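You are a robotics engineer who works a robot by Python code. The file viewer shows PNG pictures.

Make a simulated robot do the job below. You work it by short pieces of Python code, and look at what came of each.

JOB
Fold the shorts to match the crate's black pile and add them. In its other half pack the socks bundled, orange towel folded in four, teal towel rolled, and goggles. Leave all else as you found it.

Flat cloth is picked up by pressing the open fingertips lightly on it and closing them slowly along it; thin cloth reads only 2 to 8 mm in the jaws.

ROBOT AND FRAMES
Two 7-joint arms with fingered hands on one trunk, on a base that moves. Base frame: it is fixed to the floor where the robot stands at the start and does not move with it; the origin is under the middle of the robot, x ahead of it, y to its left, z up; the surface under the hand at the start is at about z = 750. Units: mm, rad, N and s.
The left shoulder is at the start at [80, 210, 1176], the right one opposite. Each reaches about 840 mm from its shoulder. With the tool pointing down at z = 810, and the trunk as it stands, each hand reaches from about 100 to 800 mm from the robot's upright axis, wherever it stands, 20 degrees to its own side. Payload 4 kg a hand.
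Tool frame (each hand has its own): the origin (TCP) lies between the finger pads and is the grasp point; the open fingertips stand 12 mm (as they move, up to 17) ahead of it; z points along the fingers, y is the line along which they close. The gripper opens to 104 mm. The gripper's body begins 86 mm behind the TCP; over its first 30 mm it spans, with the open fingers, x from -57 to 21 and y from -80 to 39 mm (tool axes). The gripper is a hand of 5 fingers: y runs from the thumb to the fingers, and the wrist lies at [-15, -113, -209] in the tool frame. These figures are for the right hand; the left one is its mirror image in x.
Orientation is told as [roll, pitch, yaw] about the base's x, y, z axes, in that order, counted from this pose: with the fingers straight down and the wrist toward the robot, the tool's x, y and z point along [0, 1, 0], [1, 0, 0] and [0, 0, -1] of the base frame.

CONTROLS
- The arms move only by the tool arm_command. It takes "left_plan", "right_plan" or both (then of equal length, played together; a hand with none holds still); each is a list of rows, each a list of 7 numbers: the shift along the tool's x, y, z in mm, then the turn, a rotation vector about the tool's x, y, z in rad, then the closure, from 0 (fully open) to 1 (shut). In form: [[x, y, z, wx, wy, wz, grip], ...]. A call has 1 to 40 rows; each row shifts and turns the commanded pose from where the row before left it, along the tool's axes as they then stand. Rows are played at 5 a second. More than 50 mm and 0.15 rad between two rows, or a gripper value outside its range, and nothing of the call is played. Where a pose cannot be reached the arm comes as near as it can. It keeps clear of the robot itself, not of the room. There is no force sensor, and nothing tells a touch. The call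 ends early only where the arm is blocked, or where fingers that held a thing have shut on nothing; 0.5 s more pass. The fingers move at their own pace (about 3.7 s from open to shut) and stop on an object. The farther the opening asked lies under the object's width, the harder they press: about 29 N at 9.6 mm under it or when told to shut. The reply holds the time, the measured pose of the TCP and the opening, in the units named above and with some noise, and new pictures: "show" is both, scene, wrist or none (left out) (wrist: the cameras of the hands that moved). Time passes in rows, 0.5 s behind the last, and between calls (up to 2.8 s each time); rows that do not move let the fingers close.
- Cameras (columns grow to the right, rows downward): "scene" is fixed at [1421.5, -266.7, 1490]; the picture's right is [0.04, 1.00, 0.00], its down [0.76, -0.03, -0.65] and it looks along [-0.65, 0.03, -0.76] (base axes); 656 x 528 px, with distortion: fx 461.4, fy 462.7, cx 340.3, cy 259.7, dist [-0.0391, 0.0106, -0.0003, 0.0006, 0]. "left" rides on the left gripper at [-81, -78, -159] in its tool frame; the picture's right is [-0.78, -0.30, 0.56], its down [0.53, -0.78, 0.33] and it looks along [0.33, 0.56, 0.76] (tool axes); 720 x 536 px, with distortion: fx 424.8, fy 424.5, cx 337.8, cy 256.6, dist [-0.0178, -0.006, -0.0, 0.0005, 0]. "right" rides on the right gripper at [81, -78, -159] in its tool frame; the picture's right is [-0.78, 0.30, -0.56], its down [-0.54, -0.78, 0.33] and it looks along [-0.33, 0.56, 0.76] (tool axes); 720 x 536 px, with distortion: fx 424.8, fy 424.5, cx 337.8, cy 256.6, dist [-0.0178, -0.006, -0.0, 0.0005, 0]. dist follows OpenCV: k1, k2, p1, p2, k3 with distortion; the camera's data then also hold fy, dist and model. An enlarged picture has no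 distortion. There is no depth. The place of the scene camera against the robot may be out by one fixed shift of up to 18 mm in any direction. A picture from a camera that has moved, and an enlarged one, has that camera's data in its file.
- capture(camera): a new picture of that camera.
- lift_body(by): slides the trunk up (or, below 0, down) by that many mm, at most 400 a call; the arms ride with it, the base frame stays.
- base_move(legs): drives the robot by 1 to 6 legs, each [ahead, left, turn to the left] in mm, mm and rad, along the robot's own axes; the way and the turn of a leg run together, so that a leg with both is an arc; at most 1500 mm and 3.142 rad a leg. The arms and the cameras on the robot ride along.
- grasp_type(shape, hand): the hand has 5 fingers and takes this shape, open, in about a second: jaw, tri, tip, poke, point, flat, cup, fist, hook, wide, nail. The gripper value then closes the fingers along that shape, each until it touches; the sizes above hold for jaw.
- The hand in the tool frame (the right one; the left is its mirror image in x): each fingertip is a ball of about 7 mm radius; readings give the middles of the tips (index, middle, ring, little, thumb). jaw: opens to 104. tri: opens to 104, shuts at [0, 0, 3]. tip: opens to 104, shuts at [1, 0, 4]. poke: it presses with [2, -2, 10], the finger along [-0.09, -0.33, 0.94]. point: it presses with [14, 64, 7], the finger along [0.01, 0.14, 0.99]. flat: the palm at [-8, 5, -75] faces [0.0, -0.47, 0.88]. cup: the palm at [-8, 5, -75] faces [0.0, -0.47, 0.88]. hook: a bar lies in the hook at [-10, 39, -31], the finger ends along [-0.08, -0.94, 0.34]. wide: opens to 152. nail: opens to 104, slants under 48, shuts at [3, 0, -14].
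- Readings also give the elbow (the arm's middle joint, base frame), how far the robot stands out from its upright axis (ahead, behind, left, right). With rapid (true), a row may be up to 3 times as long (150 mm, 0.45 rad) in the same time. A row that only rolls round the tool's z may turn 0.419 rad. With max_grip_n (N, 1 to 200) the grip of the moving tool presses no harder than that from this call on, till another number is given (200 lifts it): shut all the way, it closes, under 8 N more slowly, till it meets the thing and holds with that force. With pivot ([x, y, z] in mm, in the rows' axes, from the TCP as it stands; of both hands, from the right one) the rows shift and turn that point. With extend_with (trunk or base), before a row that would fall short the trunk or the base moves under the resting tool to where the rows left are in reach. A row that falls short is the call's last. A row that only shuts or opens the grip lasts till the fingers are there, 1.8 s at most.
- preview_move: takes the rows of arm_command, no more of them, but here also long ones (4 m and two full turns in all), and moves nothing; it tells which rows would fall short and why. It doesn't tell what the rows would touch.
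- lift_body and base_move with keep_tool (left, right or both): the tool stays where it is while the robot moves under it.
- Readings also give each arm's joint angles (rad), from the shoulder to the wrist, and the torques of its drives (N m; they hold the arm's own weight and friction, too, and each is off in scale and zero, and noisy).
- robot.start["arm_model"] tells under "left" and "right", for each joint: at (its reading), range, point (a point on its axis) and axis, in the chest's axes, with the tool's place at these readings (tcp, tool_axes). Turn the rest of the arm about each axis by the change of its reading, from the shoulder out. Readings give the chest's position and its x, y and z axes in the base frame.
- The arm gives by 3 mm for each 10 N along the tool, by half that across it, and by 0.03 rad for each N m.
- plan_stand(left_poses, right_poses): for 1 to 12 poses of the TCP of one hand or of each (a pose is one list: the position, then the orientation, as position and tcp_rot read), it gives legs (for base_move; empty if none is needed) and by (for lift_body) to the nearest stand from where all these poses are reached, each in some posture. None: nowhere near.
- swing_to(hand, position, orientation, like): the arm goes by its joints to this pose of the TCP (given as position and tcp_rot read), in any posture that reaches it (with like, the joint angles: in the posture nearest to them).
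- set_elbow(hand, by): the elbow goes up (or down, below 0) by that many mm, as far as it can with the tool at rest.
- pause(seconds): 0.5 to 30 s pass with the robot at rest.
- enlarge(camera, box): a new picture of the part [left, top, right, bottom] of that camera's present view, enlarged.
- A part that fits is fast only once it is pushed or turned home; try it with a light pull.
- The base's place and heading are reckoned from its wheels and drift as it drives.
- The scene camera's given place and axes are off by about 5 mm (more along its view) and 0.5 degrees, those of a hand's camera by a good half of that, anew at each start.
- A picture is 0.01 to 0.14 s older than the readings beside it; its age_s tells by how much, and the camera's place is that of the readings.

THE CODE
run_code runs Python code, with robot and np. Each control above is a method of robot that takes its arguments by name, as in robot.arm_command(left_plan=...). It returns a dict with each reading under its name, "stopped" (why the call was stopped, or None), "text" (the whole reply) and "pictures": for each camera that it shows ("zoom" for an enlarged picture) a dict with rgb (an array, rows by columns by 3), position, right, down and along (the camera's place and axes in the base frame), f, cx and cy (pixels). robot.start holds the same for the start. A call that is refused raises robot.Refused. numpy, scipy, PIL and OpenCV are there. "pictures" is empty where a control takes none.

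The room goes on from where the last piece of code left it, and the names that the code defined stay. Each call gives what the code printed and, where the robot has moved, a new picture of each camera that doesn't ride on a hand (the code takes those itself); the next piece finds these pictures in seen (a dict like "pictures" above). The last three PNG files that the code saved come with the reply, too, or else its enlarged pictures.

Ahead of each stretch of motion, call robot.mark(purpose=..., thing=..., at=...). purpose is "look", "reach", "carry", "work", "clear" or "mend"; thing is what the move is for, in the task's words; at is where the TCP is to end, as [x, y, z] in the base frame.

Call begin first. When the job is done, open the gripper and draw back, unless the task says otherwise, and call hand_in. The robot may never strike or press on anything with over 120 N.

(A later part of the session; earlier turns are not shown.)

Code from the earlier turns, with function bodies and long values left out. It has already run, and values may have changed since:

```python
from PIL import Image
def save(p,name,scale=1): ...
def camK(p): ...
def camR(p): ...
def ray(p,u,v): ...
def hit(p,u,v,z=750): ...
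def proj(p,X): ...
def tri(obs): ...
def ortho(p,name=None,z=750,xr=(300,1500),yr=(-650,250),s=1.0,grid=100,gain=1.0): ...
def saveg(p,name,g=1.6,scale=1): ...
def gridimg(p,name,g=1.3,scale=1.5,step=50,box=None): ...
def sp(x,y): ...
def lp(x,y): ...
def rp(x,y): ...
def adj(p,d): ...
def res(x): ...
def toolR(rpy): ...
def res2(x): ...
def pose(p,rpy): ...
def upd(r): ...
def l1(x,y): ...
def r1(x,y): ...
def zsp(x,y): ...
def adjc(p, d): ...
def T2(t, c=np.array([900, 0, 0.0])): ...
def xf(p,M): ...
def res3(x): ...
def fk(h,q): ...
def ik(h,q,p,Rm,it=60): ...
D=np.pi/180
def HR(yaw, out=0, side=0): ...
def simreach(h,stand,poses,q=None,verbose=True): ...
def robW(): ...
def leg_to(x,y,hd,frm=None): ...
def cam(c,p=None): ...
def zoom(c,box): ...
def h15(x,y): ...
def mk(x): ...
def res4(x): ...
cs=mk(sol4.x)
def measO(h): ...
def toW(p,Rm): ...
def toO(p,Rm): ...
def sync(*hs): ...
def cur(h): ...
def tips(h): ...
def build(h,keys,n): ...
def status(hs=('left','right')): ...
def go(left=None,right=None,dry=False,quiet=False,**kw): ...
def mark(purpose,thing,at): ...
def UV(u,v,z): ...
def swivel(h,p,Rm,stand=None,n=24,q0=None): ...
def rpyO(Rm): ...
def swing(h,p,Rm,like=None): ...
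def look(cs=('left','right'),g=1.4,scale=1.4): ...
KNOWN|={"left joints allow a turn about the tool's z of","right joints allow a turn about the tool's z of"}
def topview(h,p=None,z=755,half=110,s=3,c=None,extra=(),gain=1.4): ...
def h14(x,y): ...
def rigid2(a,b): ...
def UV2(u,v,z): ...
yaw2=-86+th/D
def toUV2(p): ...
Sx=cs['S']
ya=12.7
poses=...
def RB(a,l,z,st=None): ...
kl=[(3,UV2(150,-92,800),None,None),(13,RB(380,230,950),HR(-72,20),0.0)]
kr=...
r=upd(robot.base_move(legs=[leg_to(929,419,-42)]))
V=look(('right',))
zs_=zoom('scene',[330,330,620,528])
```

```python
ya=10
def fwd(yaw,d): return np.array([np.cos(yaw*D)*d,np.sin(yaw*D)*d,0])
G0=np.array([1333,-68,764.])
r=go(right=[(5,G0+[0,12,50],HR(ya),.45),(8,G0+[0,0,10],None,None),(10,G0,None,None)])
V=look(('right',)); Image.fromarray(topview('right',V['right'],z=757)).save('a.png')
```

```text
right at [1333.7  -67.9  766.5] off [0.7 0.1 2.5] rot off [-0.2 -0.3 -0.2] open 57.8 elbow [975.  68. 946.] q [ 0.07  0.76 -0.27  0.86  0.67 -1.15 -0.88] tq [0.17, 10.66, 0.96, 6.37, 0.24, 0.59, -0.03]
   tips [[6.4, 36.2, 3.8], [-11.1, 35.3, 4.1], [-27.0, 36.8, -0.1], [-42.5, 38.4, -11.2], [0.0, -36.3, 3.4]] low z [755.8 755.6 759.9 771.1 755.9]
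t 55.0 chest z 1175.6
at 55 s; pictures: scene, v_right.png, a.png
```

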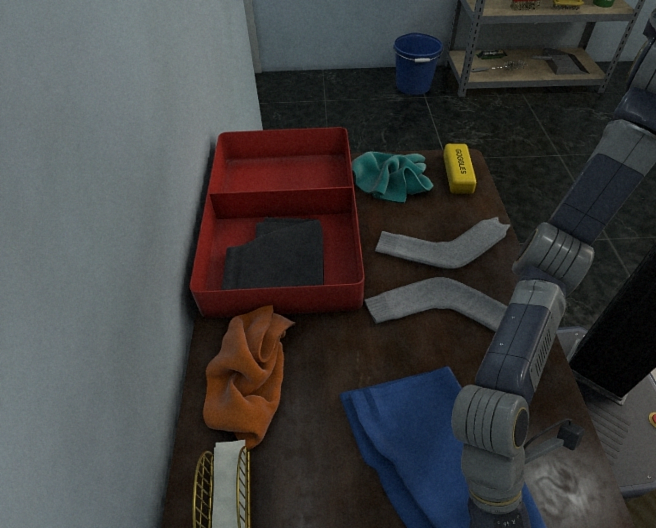

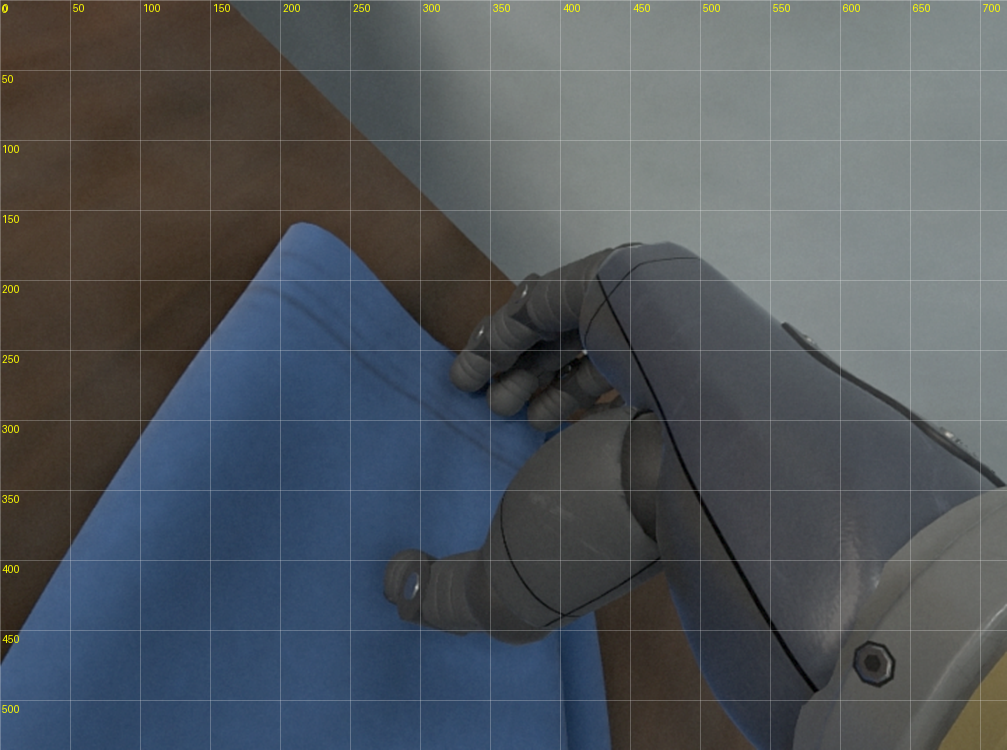

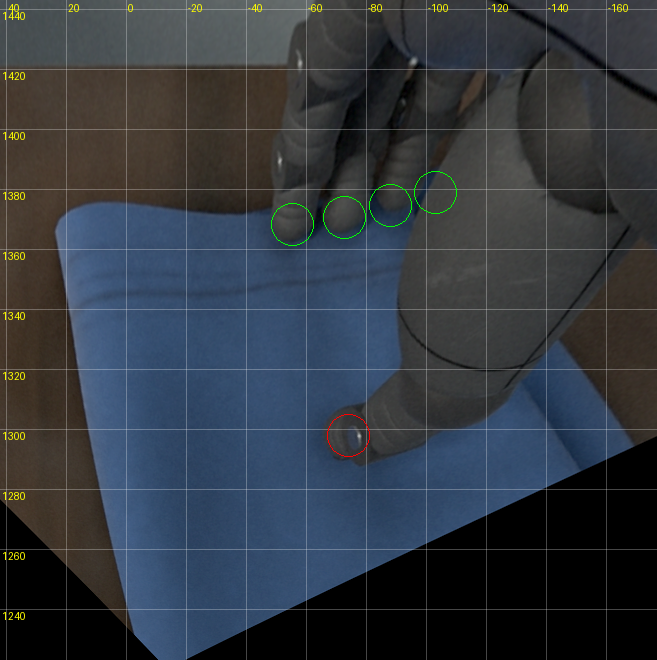

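```python
G1=G0-fwd(ya,15)
r=go(right=[(11,G1,None,1.0),(13,None,None,None)])
mark('carry','shorts',[812,-420,800])
r=go(right=[(3,G1+[-8,0,35],None,None),(7,[1255,-92,895],HR(ya,5),None)])
V=look(('right',)); zs_=zoom('scene',[330,330,620,528]); saveg(zs_,'a.png',1.6,1.5)
```

```text
right at [1319.2  -70.7  767.2] off [ 0.9 -0.1  3.2] rot off [-0.2 -0.3 -0.2] open 6.8 elbow [965.  69. 939.] q [ 0.1   0.73 -0.26  0.92  0.66 -1.18 -0.89] tq [0.39, 9.89, 0.77, 5.37, -0.03, 0.31, -0.02]
   tips [[4.4, 13.2, 4.7], [-11.4, 11.7, 2.9], [-26.8, 7.7, 0.7], [-43.6, 8.8, -12.5], [-0.8, 1.8, -0.8]] low z [755.5 757.4 759.7 773.  761. ]
t 60.5 chest z 1175.6
right at [1254.5  -92.2  895.1] off [-0.5 -0.2  0.1] rot off [-0.1  0.2 -0.2] open 5.6 elbow [942.  52. 940.] q [ 0.26  0.74 -0.2   1.33  0.72 -1.57 -0.82] tq [0.17, 12.53, 1.34, 7.31, 0.53, 0.97, 0.05]
   tips [[4.0, 12.4, 4.6], [-11.1, 9.7, 3.9], [-27.1, 5.1, 1.4], [-43.4, 8.9, -12.4], [-0.8, 1.8, -0.8]] low z [884.5 885.  887.2 901.3 889. ]
t 62.6 chest z 1175.6
at 63 s; pictures: scene, v_right.png, a.png
```

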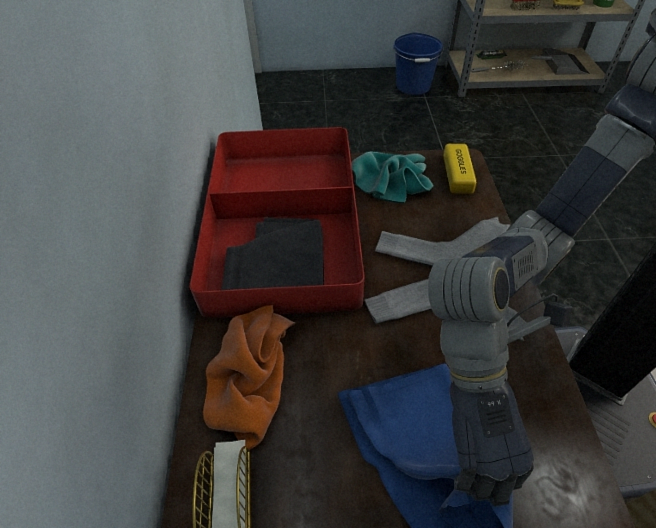

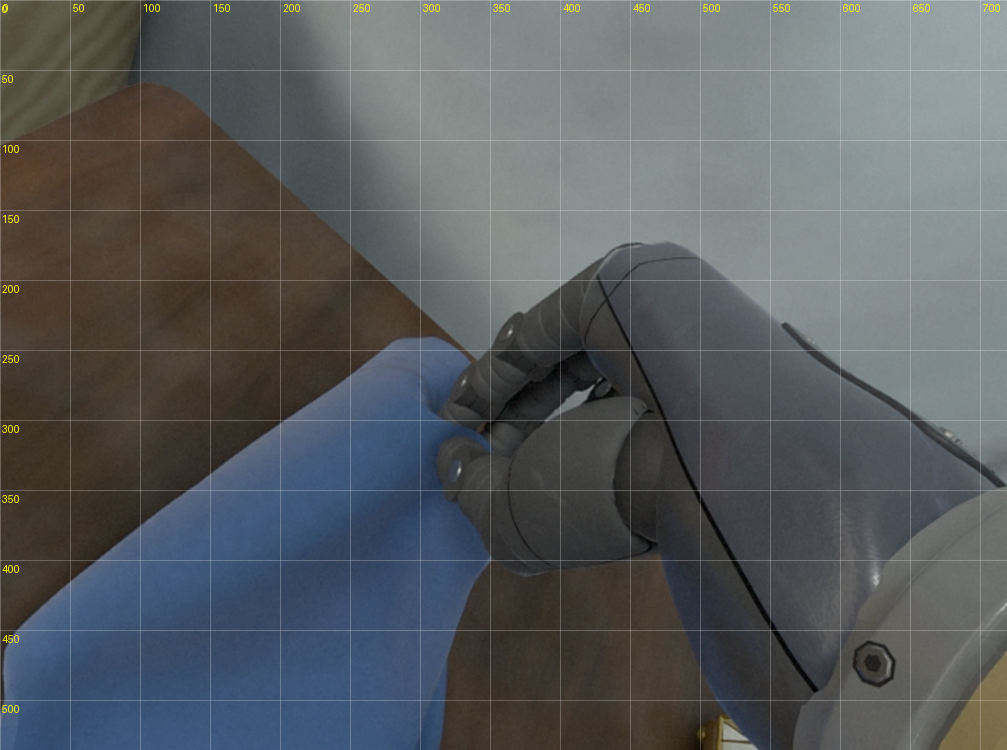

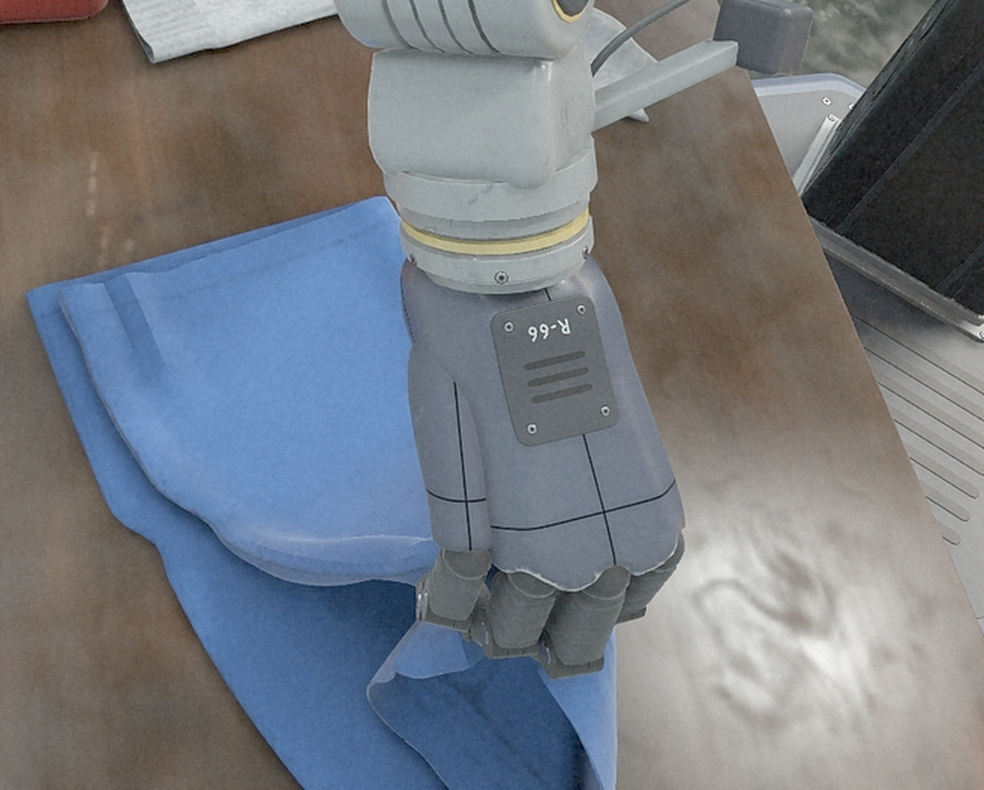

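```python
TH=G0-fwd(ya,36)   # where the thumb stood
mark('mend','shorts',TH+fwd(ya,50))
Rk=HR(ya,4)
r=go(right=[(4,TH+fwd(ya,2)+[0,0,45],Rk,None),(8,TH+fwd(ya,6)+[0,0,5],None,None),(10,TH+fwd(ya,8)+[0,0,1],None,None),(13,TH+fwd(ya,14)+[0,0,1],None,.87),(27,TH+fwd(ya,52)+[0,0,3.5],None,.13)])
V=look(('right',)); Image.fromarray(topview('right',V['right'],z=756)).save('a.png'); zs_=zoom('scene',[330,330,620,528]); saveg(zs_,'b.png',1.6,1.5)
```

```text
right at [1349.4  -64.5  768.5] off [0.6 0.7 1. ] rot off [ 0.2  0.3 -0. ] open 92.6 elbow [979.  70. 947.] q [ 0.05  0.77 -0.23  0.83  0.71 -1.11 -0.92] tq [0.57, 12.14, 1.42, 8.64, 0.44, 0.88, -0.01]
   tips [[5.6, 52.4, 3.9], [-11.0, 52.1, 3.5], [-27.4, 53.6, -0.1], [-41.7, 50.4, -15.6], [0.1, -54.6, 3.0]] low z [761.1 761.4 765.  780.2 754.9]
t 69.4 chest z 1175.6
at 70 s; pictures: scene, v_right.png, a.png, b.png
```

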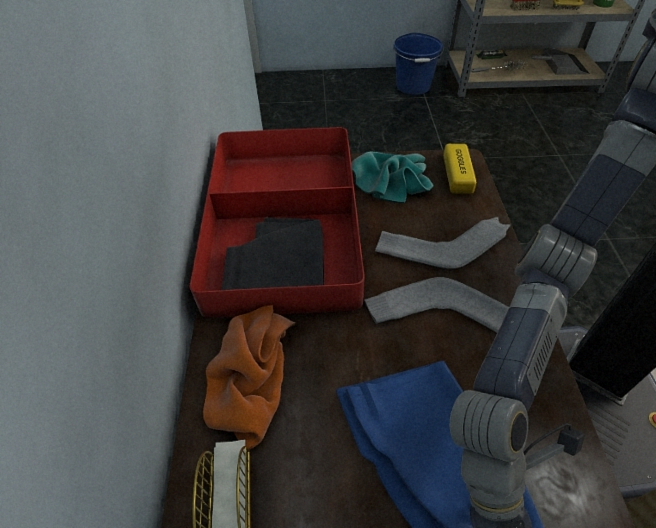

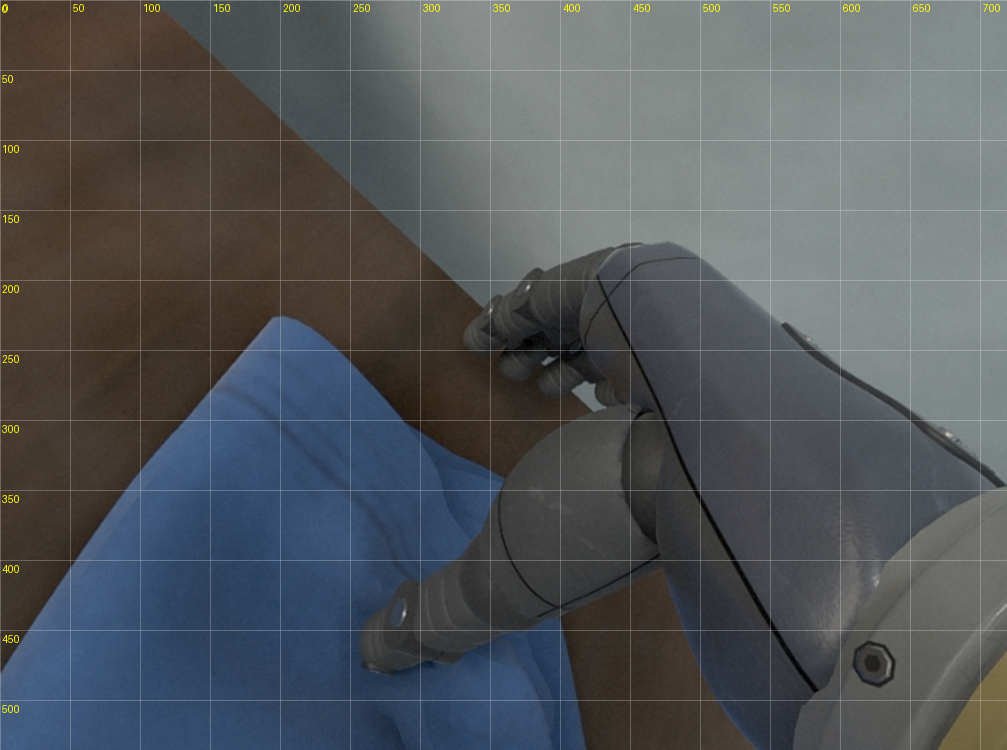

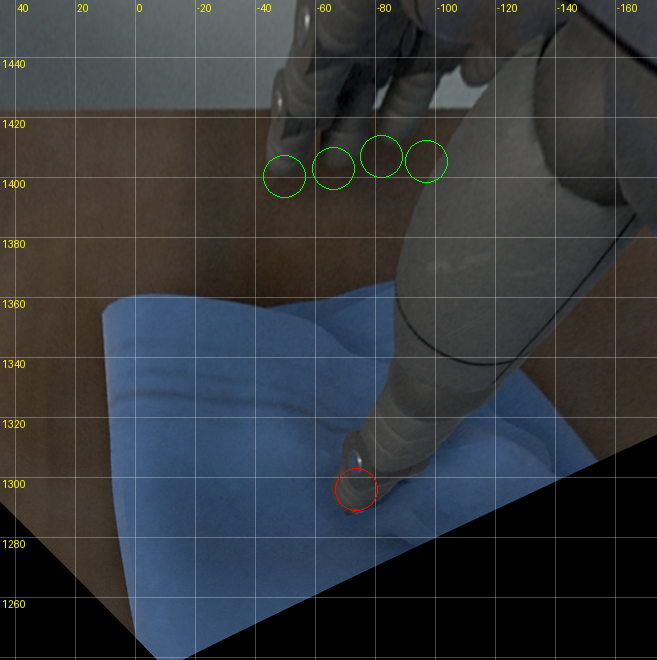

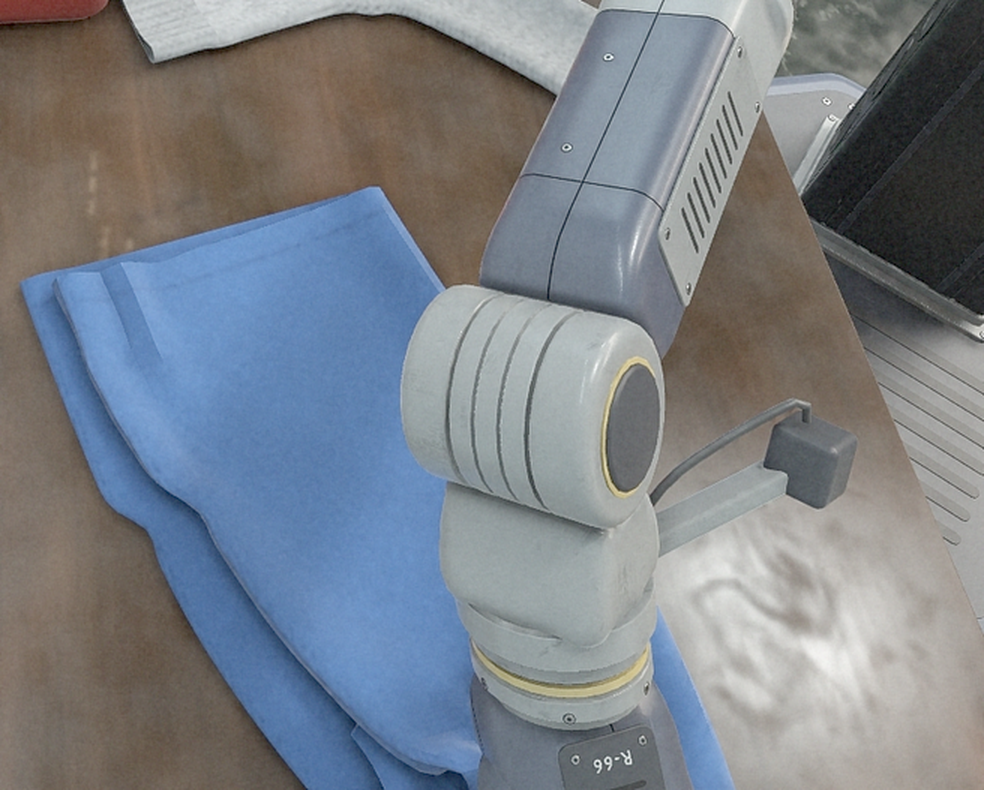

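```python
zA=zoom('right',[200,330,520,536]); gridimg(zA,'a.png',g=2.0,scale=1.4)
zB=zoom('scene',[400,460,500,528]); gridimg(zB,'b.png',g=1.8,scale=1.5)
ortho(zB,'c.png',z=758,xr=(1220,1340),yr=(-200,-40),s=5,gain=1.8,grid=20)
```

```text
at 73 s; pictures: a.png, b.png, c.png
```

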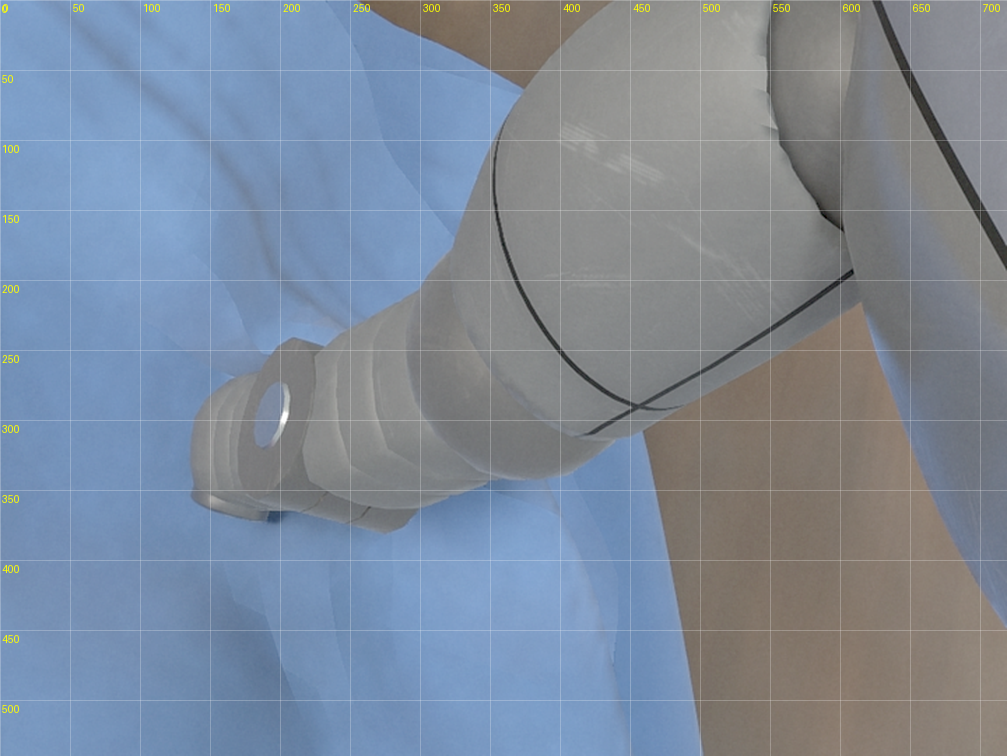

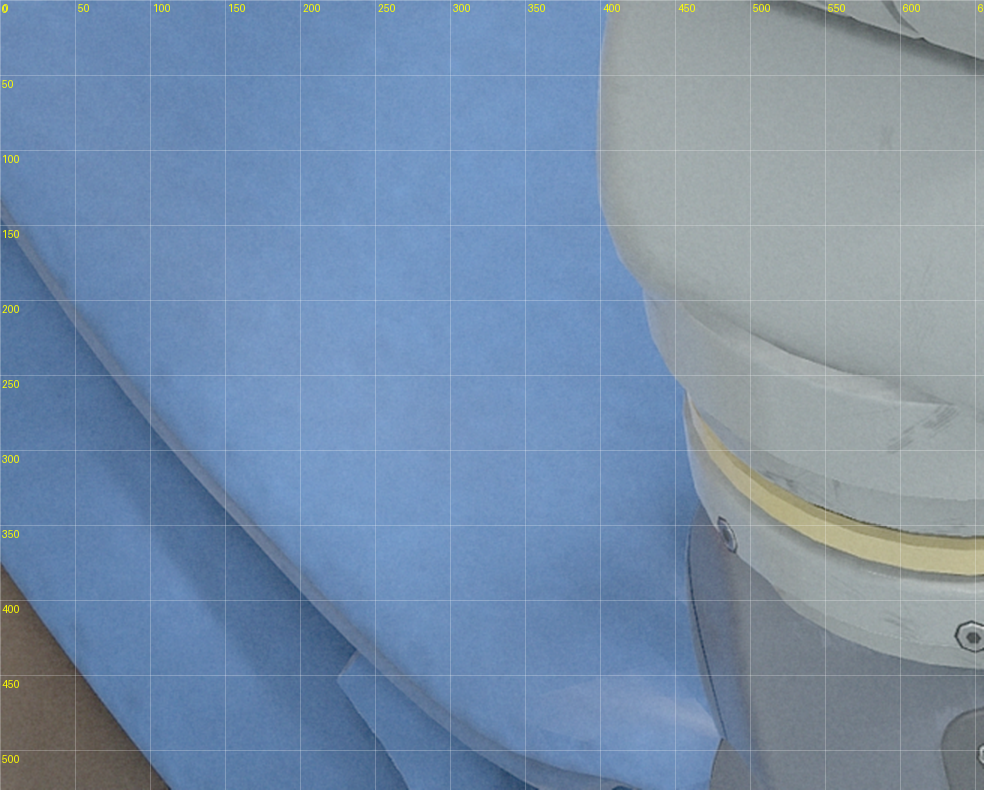

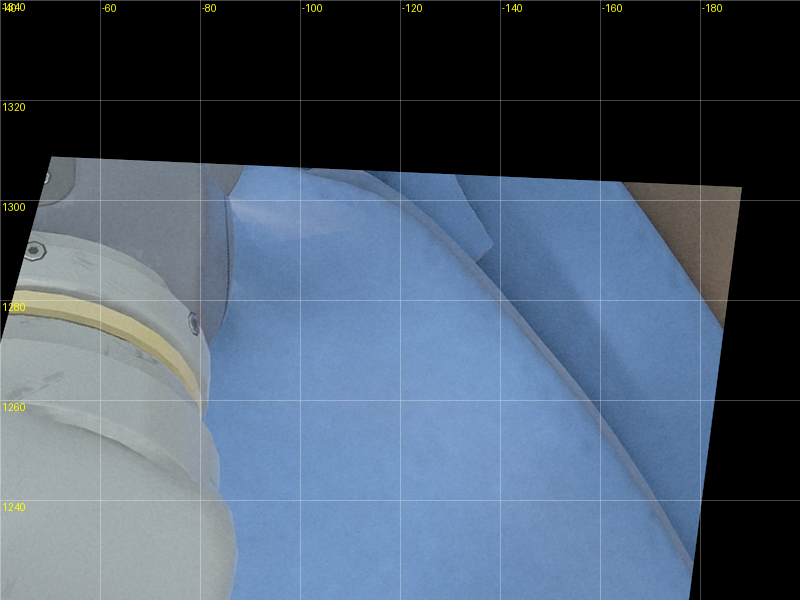

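```python
p,_=cur('right')
r=go(right=[(2,p+[0,0,25],None,None),(7,[1320,-165,825],HR(ya,4),.5)])
V=look(('right',),g=1.8); ortho(V['right'],'a.png',z=758,xr=(1230,1400),yr=(-200,30),s=4,gain=1.8,grid=20)
zB=zoom('scene',[400,460,500,528]); gridimg(zB,'b.png',g=1.8,scale=1.5)
```

```text
right at [1320.1 -164.5  825.4] off [0.1 0.5 0.4] rot off [ 0.2  0.  -0. ] open 50.3 elbow [989.  16. 999.] q [ 0.18  1.01 -0.18  0.6   0.78 -1.23 -1.1 ] tq [-0.03, 14.47, 1.17, 9.01, 0.5, 0.78, 0.03]
   tips [[5.4, 32.0, 4.6], [-11.4, 34.3, 4.5], [-27.0, 34.3, -0.3], [-43.0, 35.2, -12.3], [-1.0, -31.1, 2.9]] low z [816.1 816.3 821.  833.  813.3]
t 77.0 chest z 1175.6
at 78 s; pictures: scene, v_right.png, a.png, b.png
```

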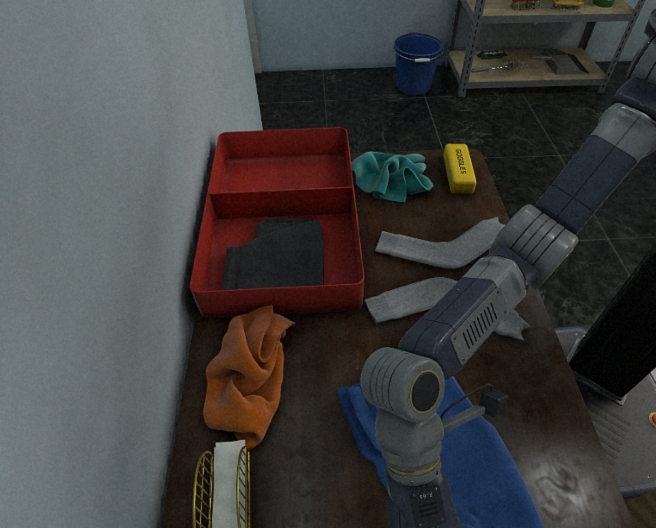

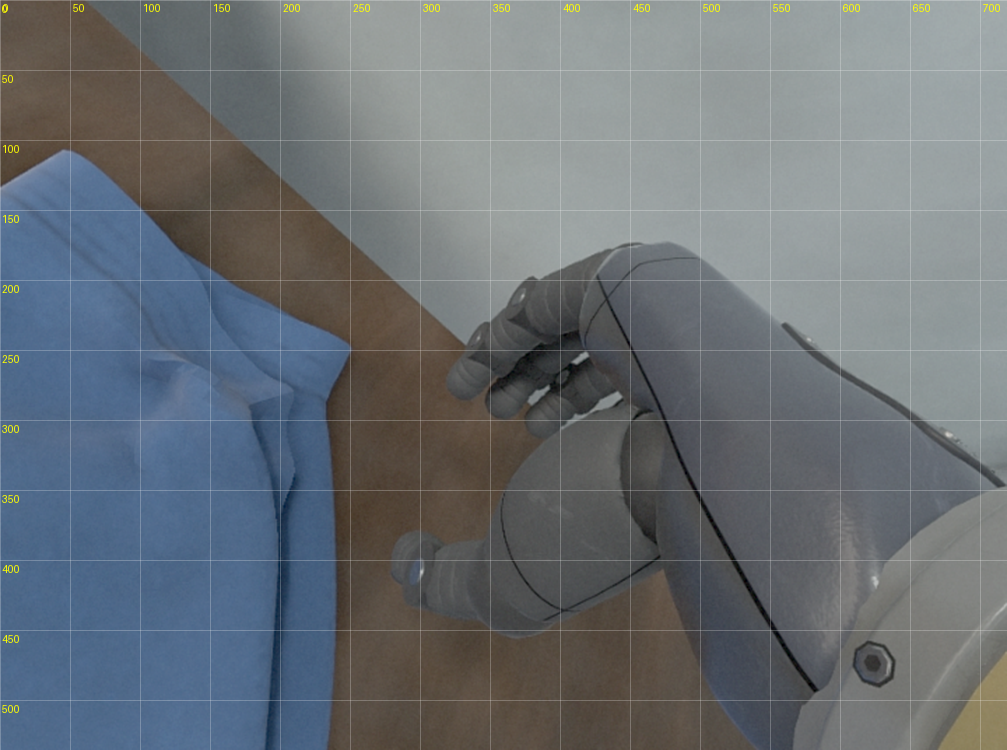

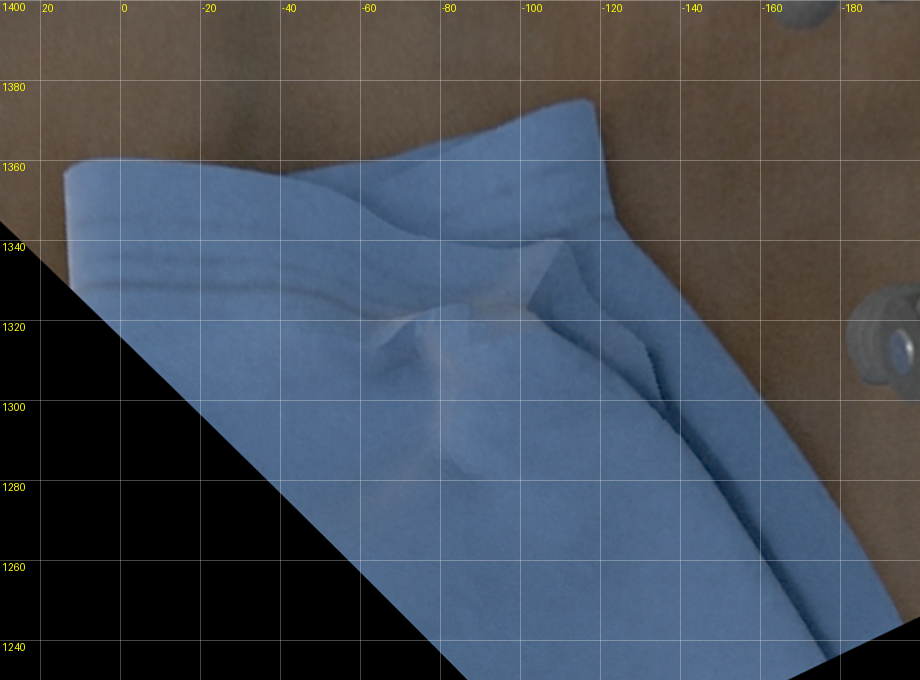

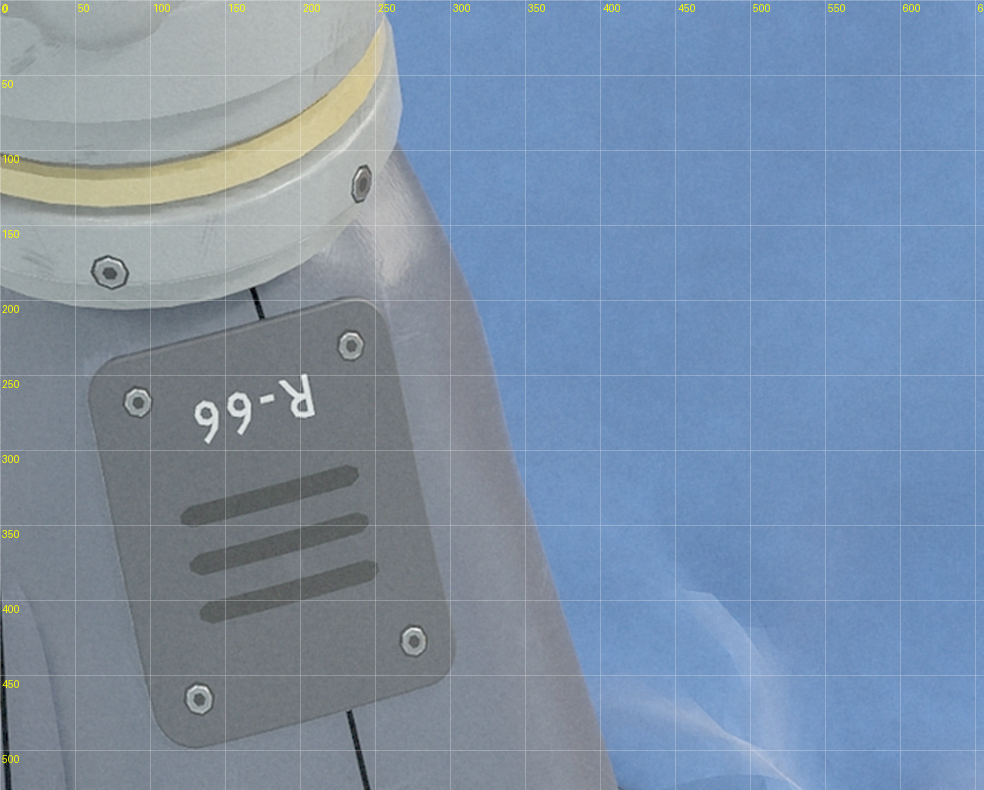

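```python
F=np.array([1332,-91,764.5]); Rk=HR(ya,0.5)
mark('mend','shorts',F)
c0=F-fwd(ya,33)
r=go(right=[(4,c0+[0,-5,22],Rk,.5),(7,c0,None,None)],quiet=True); status(['right'])
r=go(right=[(9,c0+fwd(ya,21),None,.1)])
V=look(('right',),g=1.8); Image.fromarray(topview('right',V['right'],z=757)).save('a.png')
```

```text
right at [1300.6  -95.9  767.2] off [1.1 0.8 2.7] rot off [ 0.3 -0.1 -0.3] open 51.7 elbow [959.  62. 941.] q [ 0.15  0.74 -0.22  0.89  0.68 -1.22 -0.97] tq [0.68, 10.96, 0.85, 5.87, 0.31, 0.32, -0.06]
   tips [[5.5, 33.1, 4.4], [-10.5, 33.2, 3.6], [-27.0, 34.3, -0.3], [-43.0, 35.2, -12.3], [-0.6, -34.0, 3.2]] low z [756.2 757.  760.8 772.7 756.6]
t 80.0 chest z 1175.7
right at [1320.6  -92.2  766.1] off [0.4 0.9 1.6] rot off [ 0.3  0.  -0.3] open 98.8 elbow [973.  60. 950.] q [ 0.11  0.79 -0.22  0.81  0.68 -1.18 -0.96] tq [0.67, 11.72, 1.36, 8.21, 0.39, 0.64, 0.01]
   tips [[5.4, 54.0, 3.8], [-11.0, 52.4, 4.8], [-27.7, 54.2, 1.0], [-43.0, 53.1, -16.9], [0.6, -58.9, 2.0]] low z [755.8 754.7 758.4 776.3 756.6]
t 82.4 chest z 1175.6
at 83 s; pictures: scene, v_right.png, a.png
```

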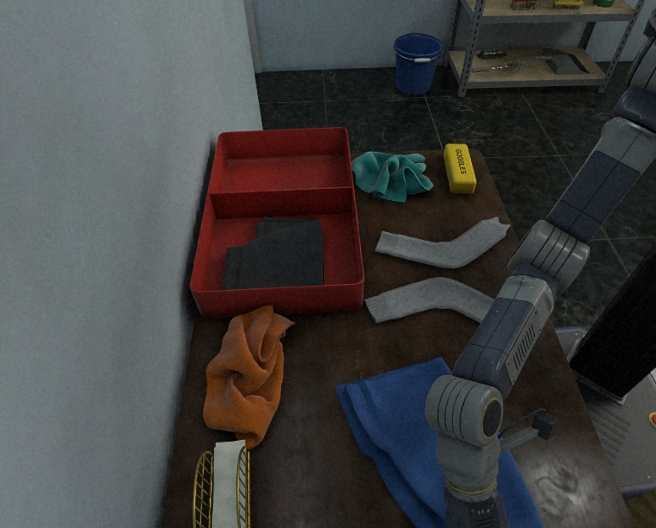

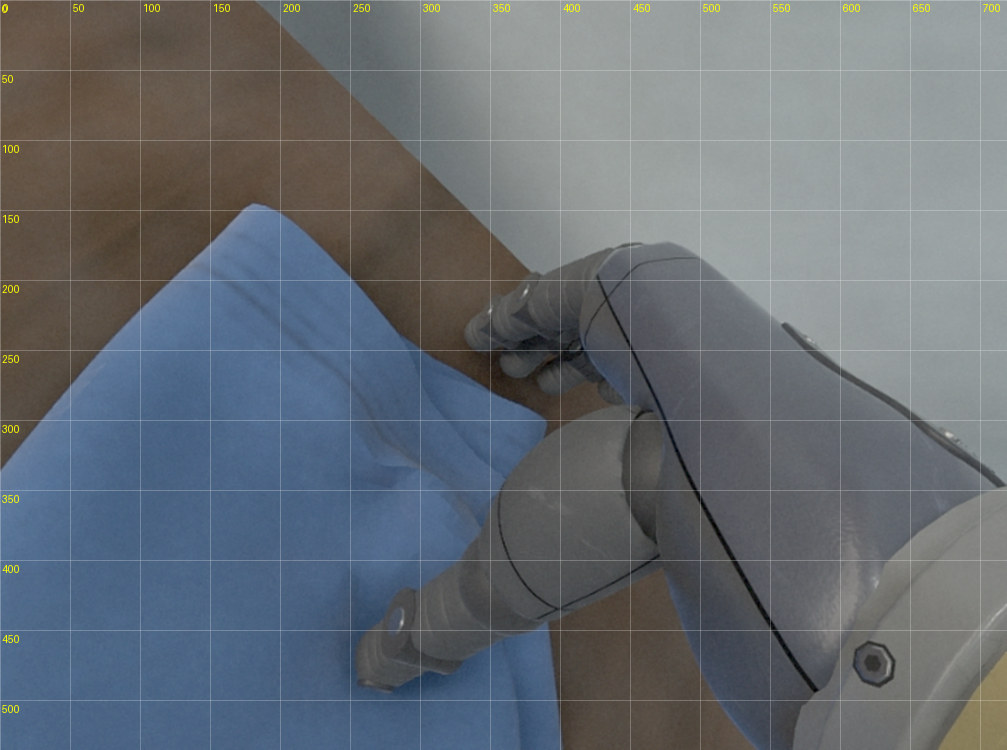

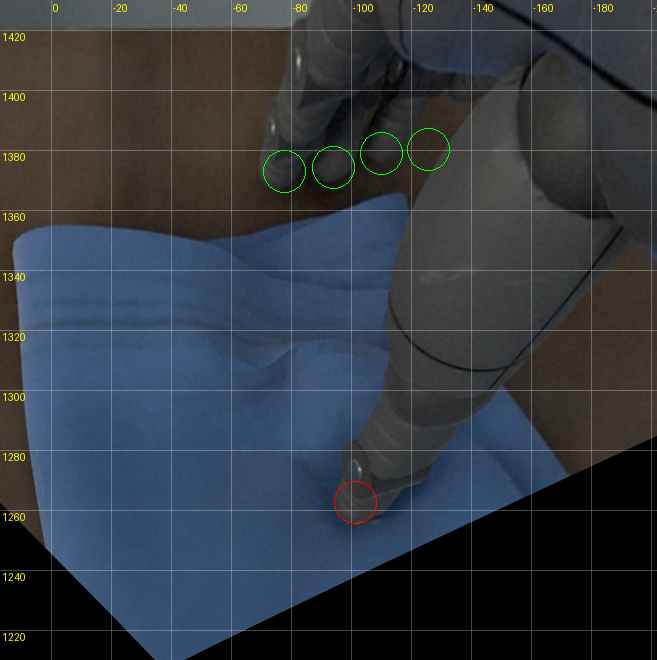

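```python
def by_thumb(T,yaw,d,out,side=0):
    Rm=HR(yaw,out,side); return np.array(T,float)-Rm@np.array([0,-d/2,3.]),Rm,float(np.clip(1-(d-14)/104,0,1))
def by_fingers(Fp,yaw,d,out,side=0):
    Rm=HR(yaw,out,side); return np.array(Fp,float)-Rm@np.array([0,d/2,4.]),Rm,float(np.clip(1-(d-14)/104,0,1))
T=np.array([1289,-71,753.5+7])
p,_=cur('right'); a=by_thumb(T,ya,82,-3.6)
mark('reach','shorts',a[0])
r=go(right=[(2,p+[0,3,22],None,None),(6,a[0]+[0,0,20],a[1],a[2]),(9,a[0],None,None)])
V=look(('right',),g=1.8); Image.fromarray(topview('right',V['right'],z=755)).save('a.png')
```

```text
right at [1330.6  -63.7  764. ] off [1.1 0.2 3.1] rot off [-0.1 -0.3 -0. ] open 69.3 elbow [980.  65. 951.] q [ 0.06  0.78 -0.3   0.84  0.63 -1.18 -0.83] tq [0.51, 11.37, 1.37, 6.74, 0.2, 0.72, -0.05]
   tips [[5.9, 41.3, 4.2], [-11.2, 40.3, 3.5], [-28.1, 41.6, 1.5], [-41.8, 40.5, -12.0], [0.3, -42.1, 2.6]] low z [750.4 751.2 753.2 766.8 756.8]
t 85.0 chest z 1176.1
at 85 s; pictures: scene, v_right.png, a.png
```

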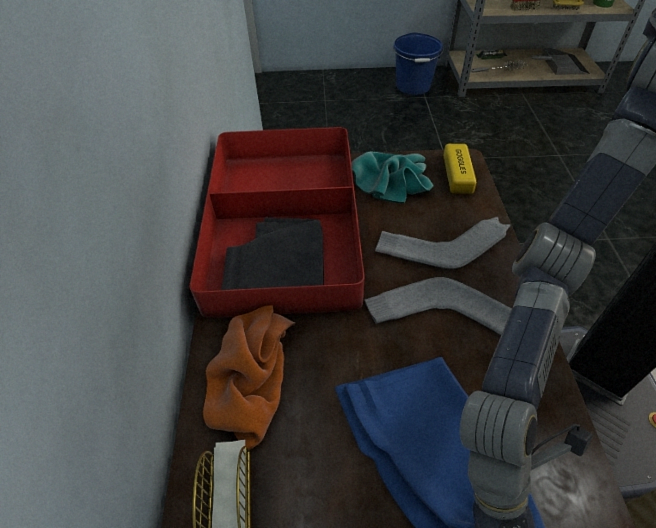

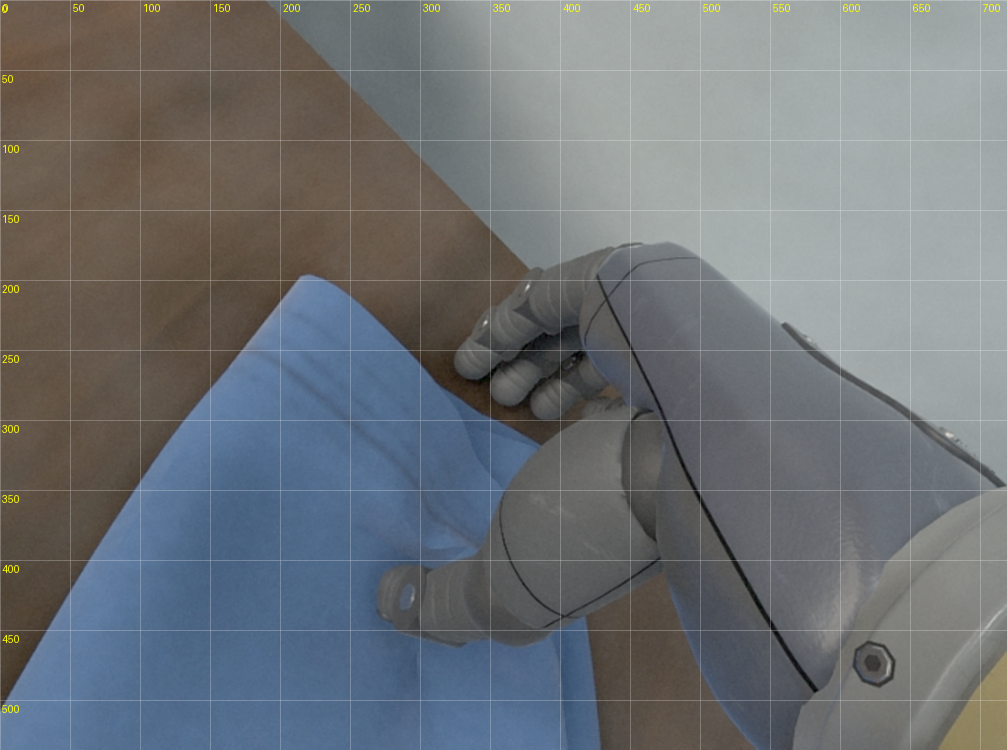

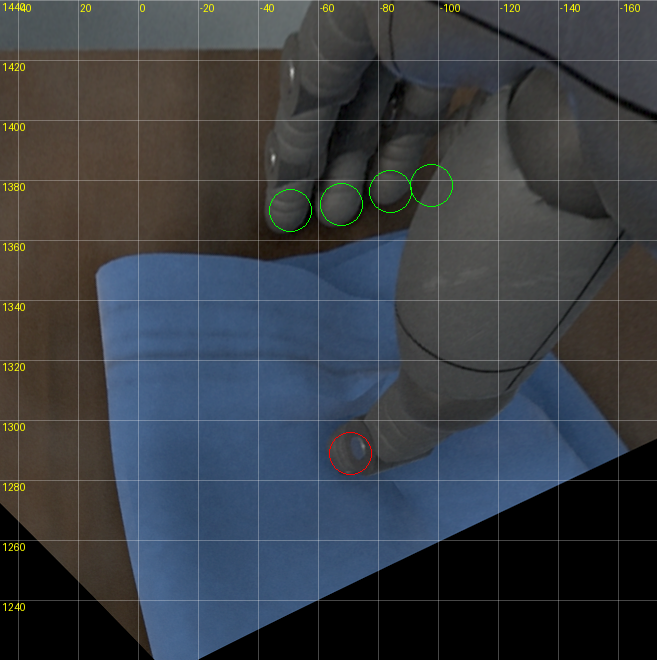

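```python
ks=[(t,*by_thumb(T,ya,d,o)) for t,d,o in((2,74,-4.8),(5,60,-6.0),(8,46,-7.8))]
r=go(right=ks)
V=look(('right',),g=1.8); zA=zoom('right',[200,200,480,420]); saveg(zA,'a.png',2,1.4)
```

```text
right at [1313.5  -66.3  762.6] off [1.7 0.6 2.2] rot off [ 0.1 -0.1 -0.1] open 23.2 elbow [977.  63. 952.] q [ 0.08  0.79 -0.32  0.86  0.58 -1.25 -0.8 ] tq [0.6, 11.54, 1.21, 5.99, 0.1, 0.06, -0.03]
   tips [[6.7, 13.0, 1.3], [-10.9, 18.7, 2.9], [-26.1, 17.6, 1.0], [-42.6, 20.2, -11.8], [1.8, -2.6, -1.3]] low z [752.6 750.2 752.2 764.5 757.2]
t 89.4 chest z 1176.0
at 90 s; pictures: scene, v_right.png, a.png
```

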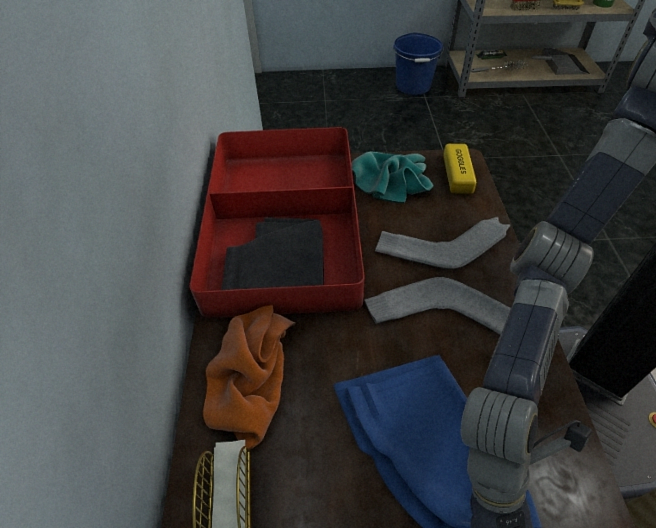

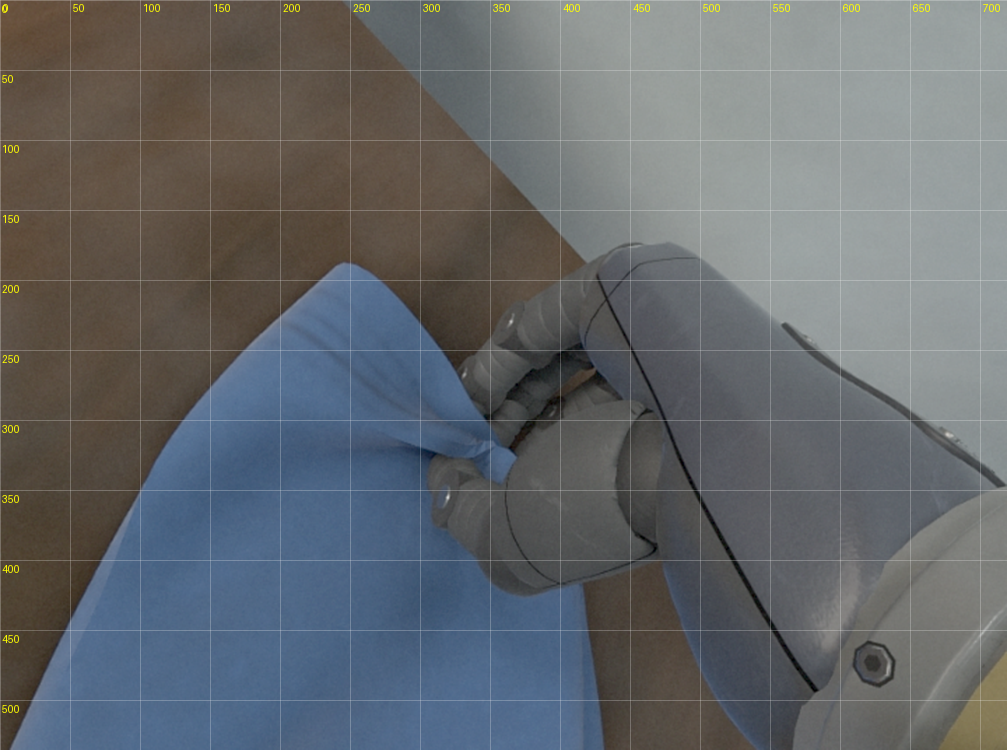

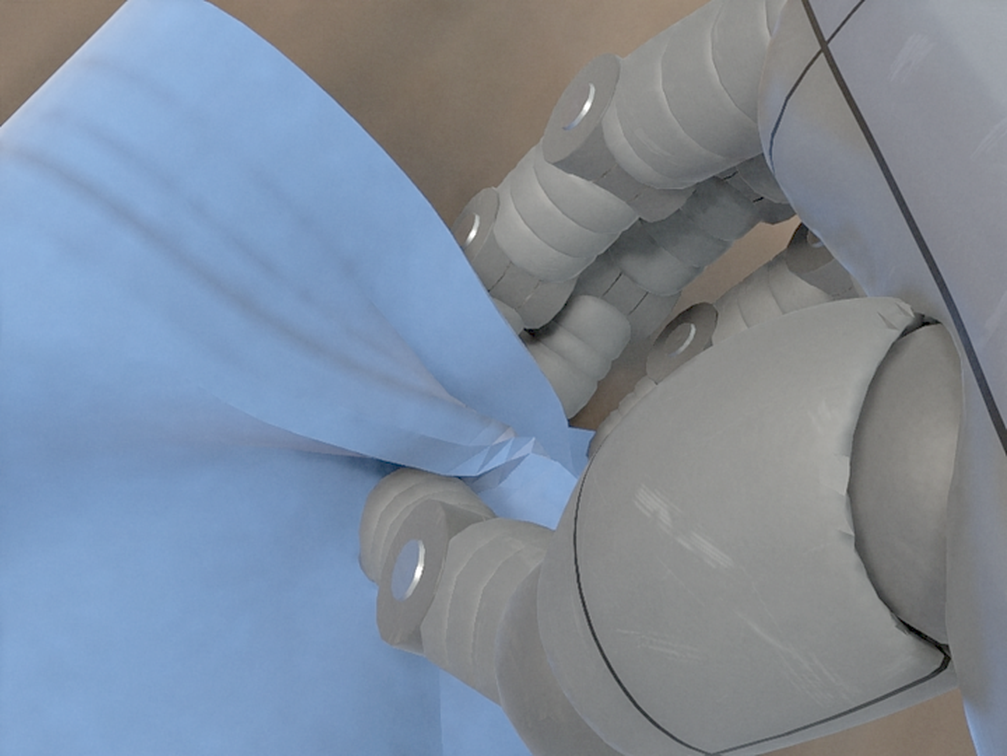

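```python
p,Rm=cur('right')
r=go(right=[(5,p-fwd(ya,3),None,1.0),(6,None,None,None)])
mark('carry','shorts',[812,-420,800])
r=go(right=[(3,p+[-12,-2,35],HR(ya,-3),None),(7,[1245,-85,885],HR(ya,5),None)])
V=look(('right',)); zs_=zoom('scene',[330,330,620,528]); saveg(zs_,'a.png',1.6,1.5)
```

```text
right at [1310.4  -67.3  763.5] off [1.5 0.2 3.1] rot off [ 0.  -0.2  0.1] open 6.4 elbow [975.  63. 950.] q [ 0.08  0.78 -0.32  0.87  0.58 -1.26 -0.8 ] tq [0.2, 10.93, 1.04, 5.66, 0.22, 0.15, -0.03]
   tips [[9.1, 9.5, 2.8], [-10.8, 9.7, 2.7], [-26.9, 6.8, 1.5], [-41.4, 8.3, -11.7], [2.1, -3.2, 0.2]] low z [752.5 752.5 754.1 767.  756.7]
t 94.1 chest z 1176.0
right at [1244.5  -84.8  886.4] off [-0.5  0.2  1.4] rot off [ 0.1  0.1 -0. ] open 2.8 elbow [932.  60. 932.] q [ 0.28  0.69 -0.21  1.37  0.73 -1.57 -0.82] tq [0.65, 11.24, 1.97, 7.36, 0.55, 1.14, 0.0]
   tips [[6.6, 9.9, 3.9], [-11.9, 10.3, 4.3], [-28.6, 3.6, 0.9], [-41.9, 5.2, -11.9], [-1.5, 0.1, -1.2]] low z [876.4 876.  878.8 891.6 880.6]
t 96.2 chest z 1176.0
at 97 s; pictures: scene, v_right.png, a.png
```

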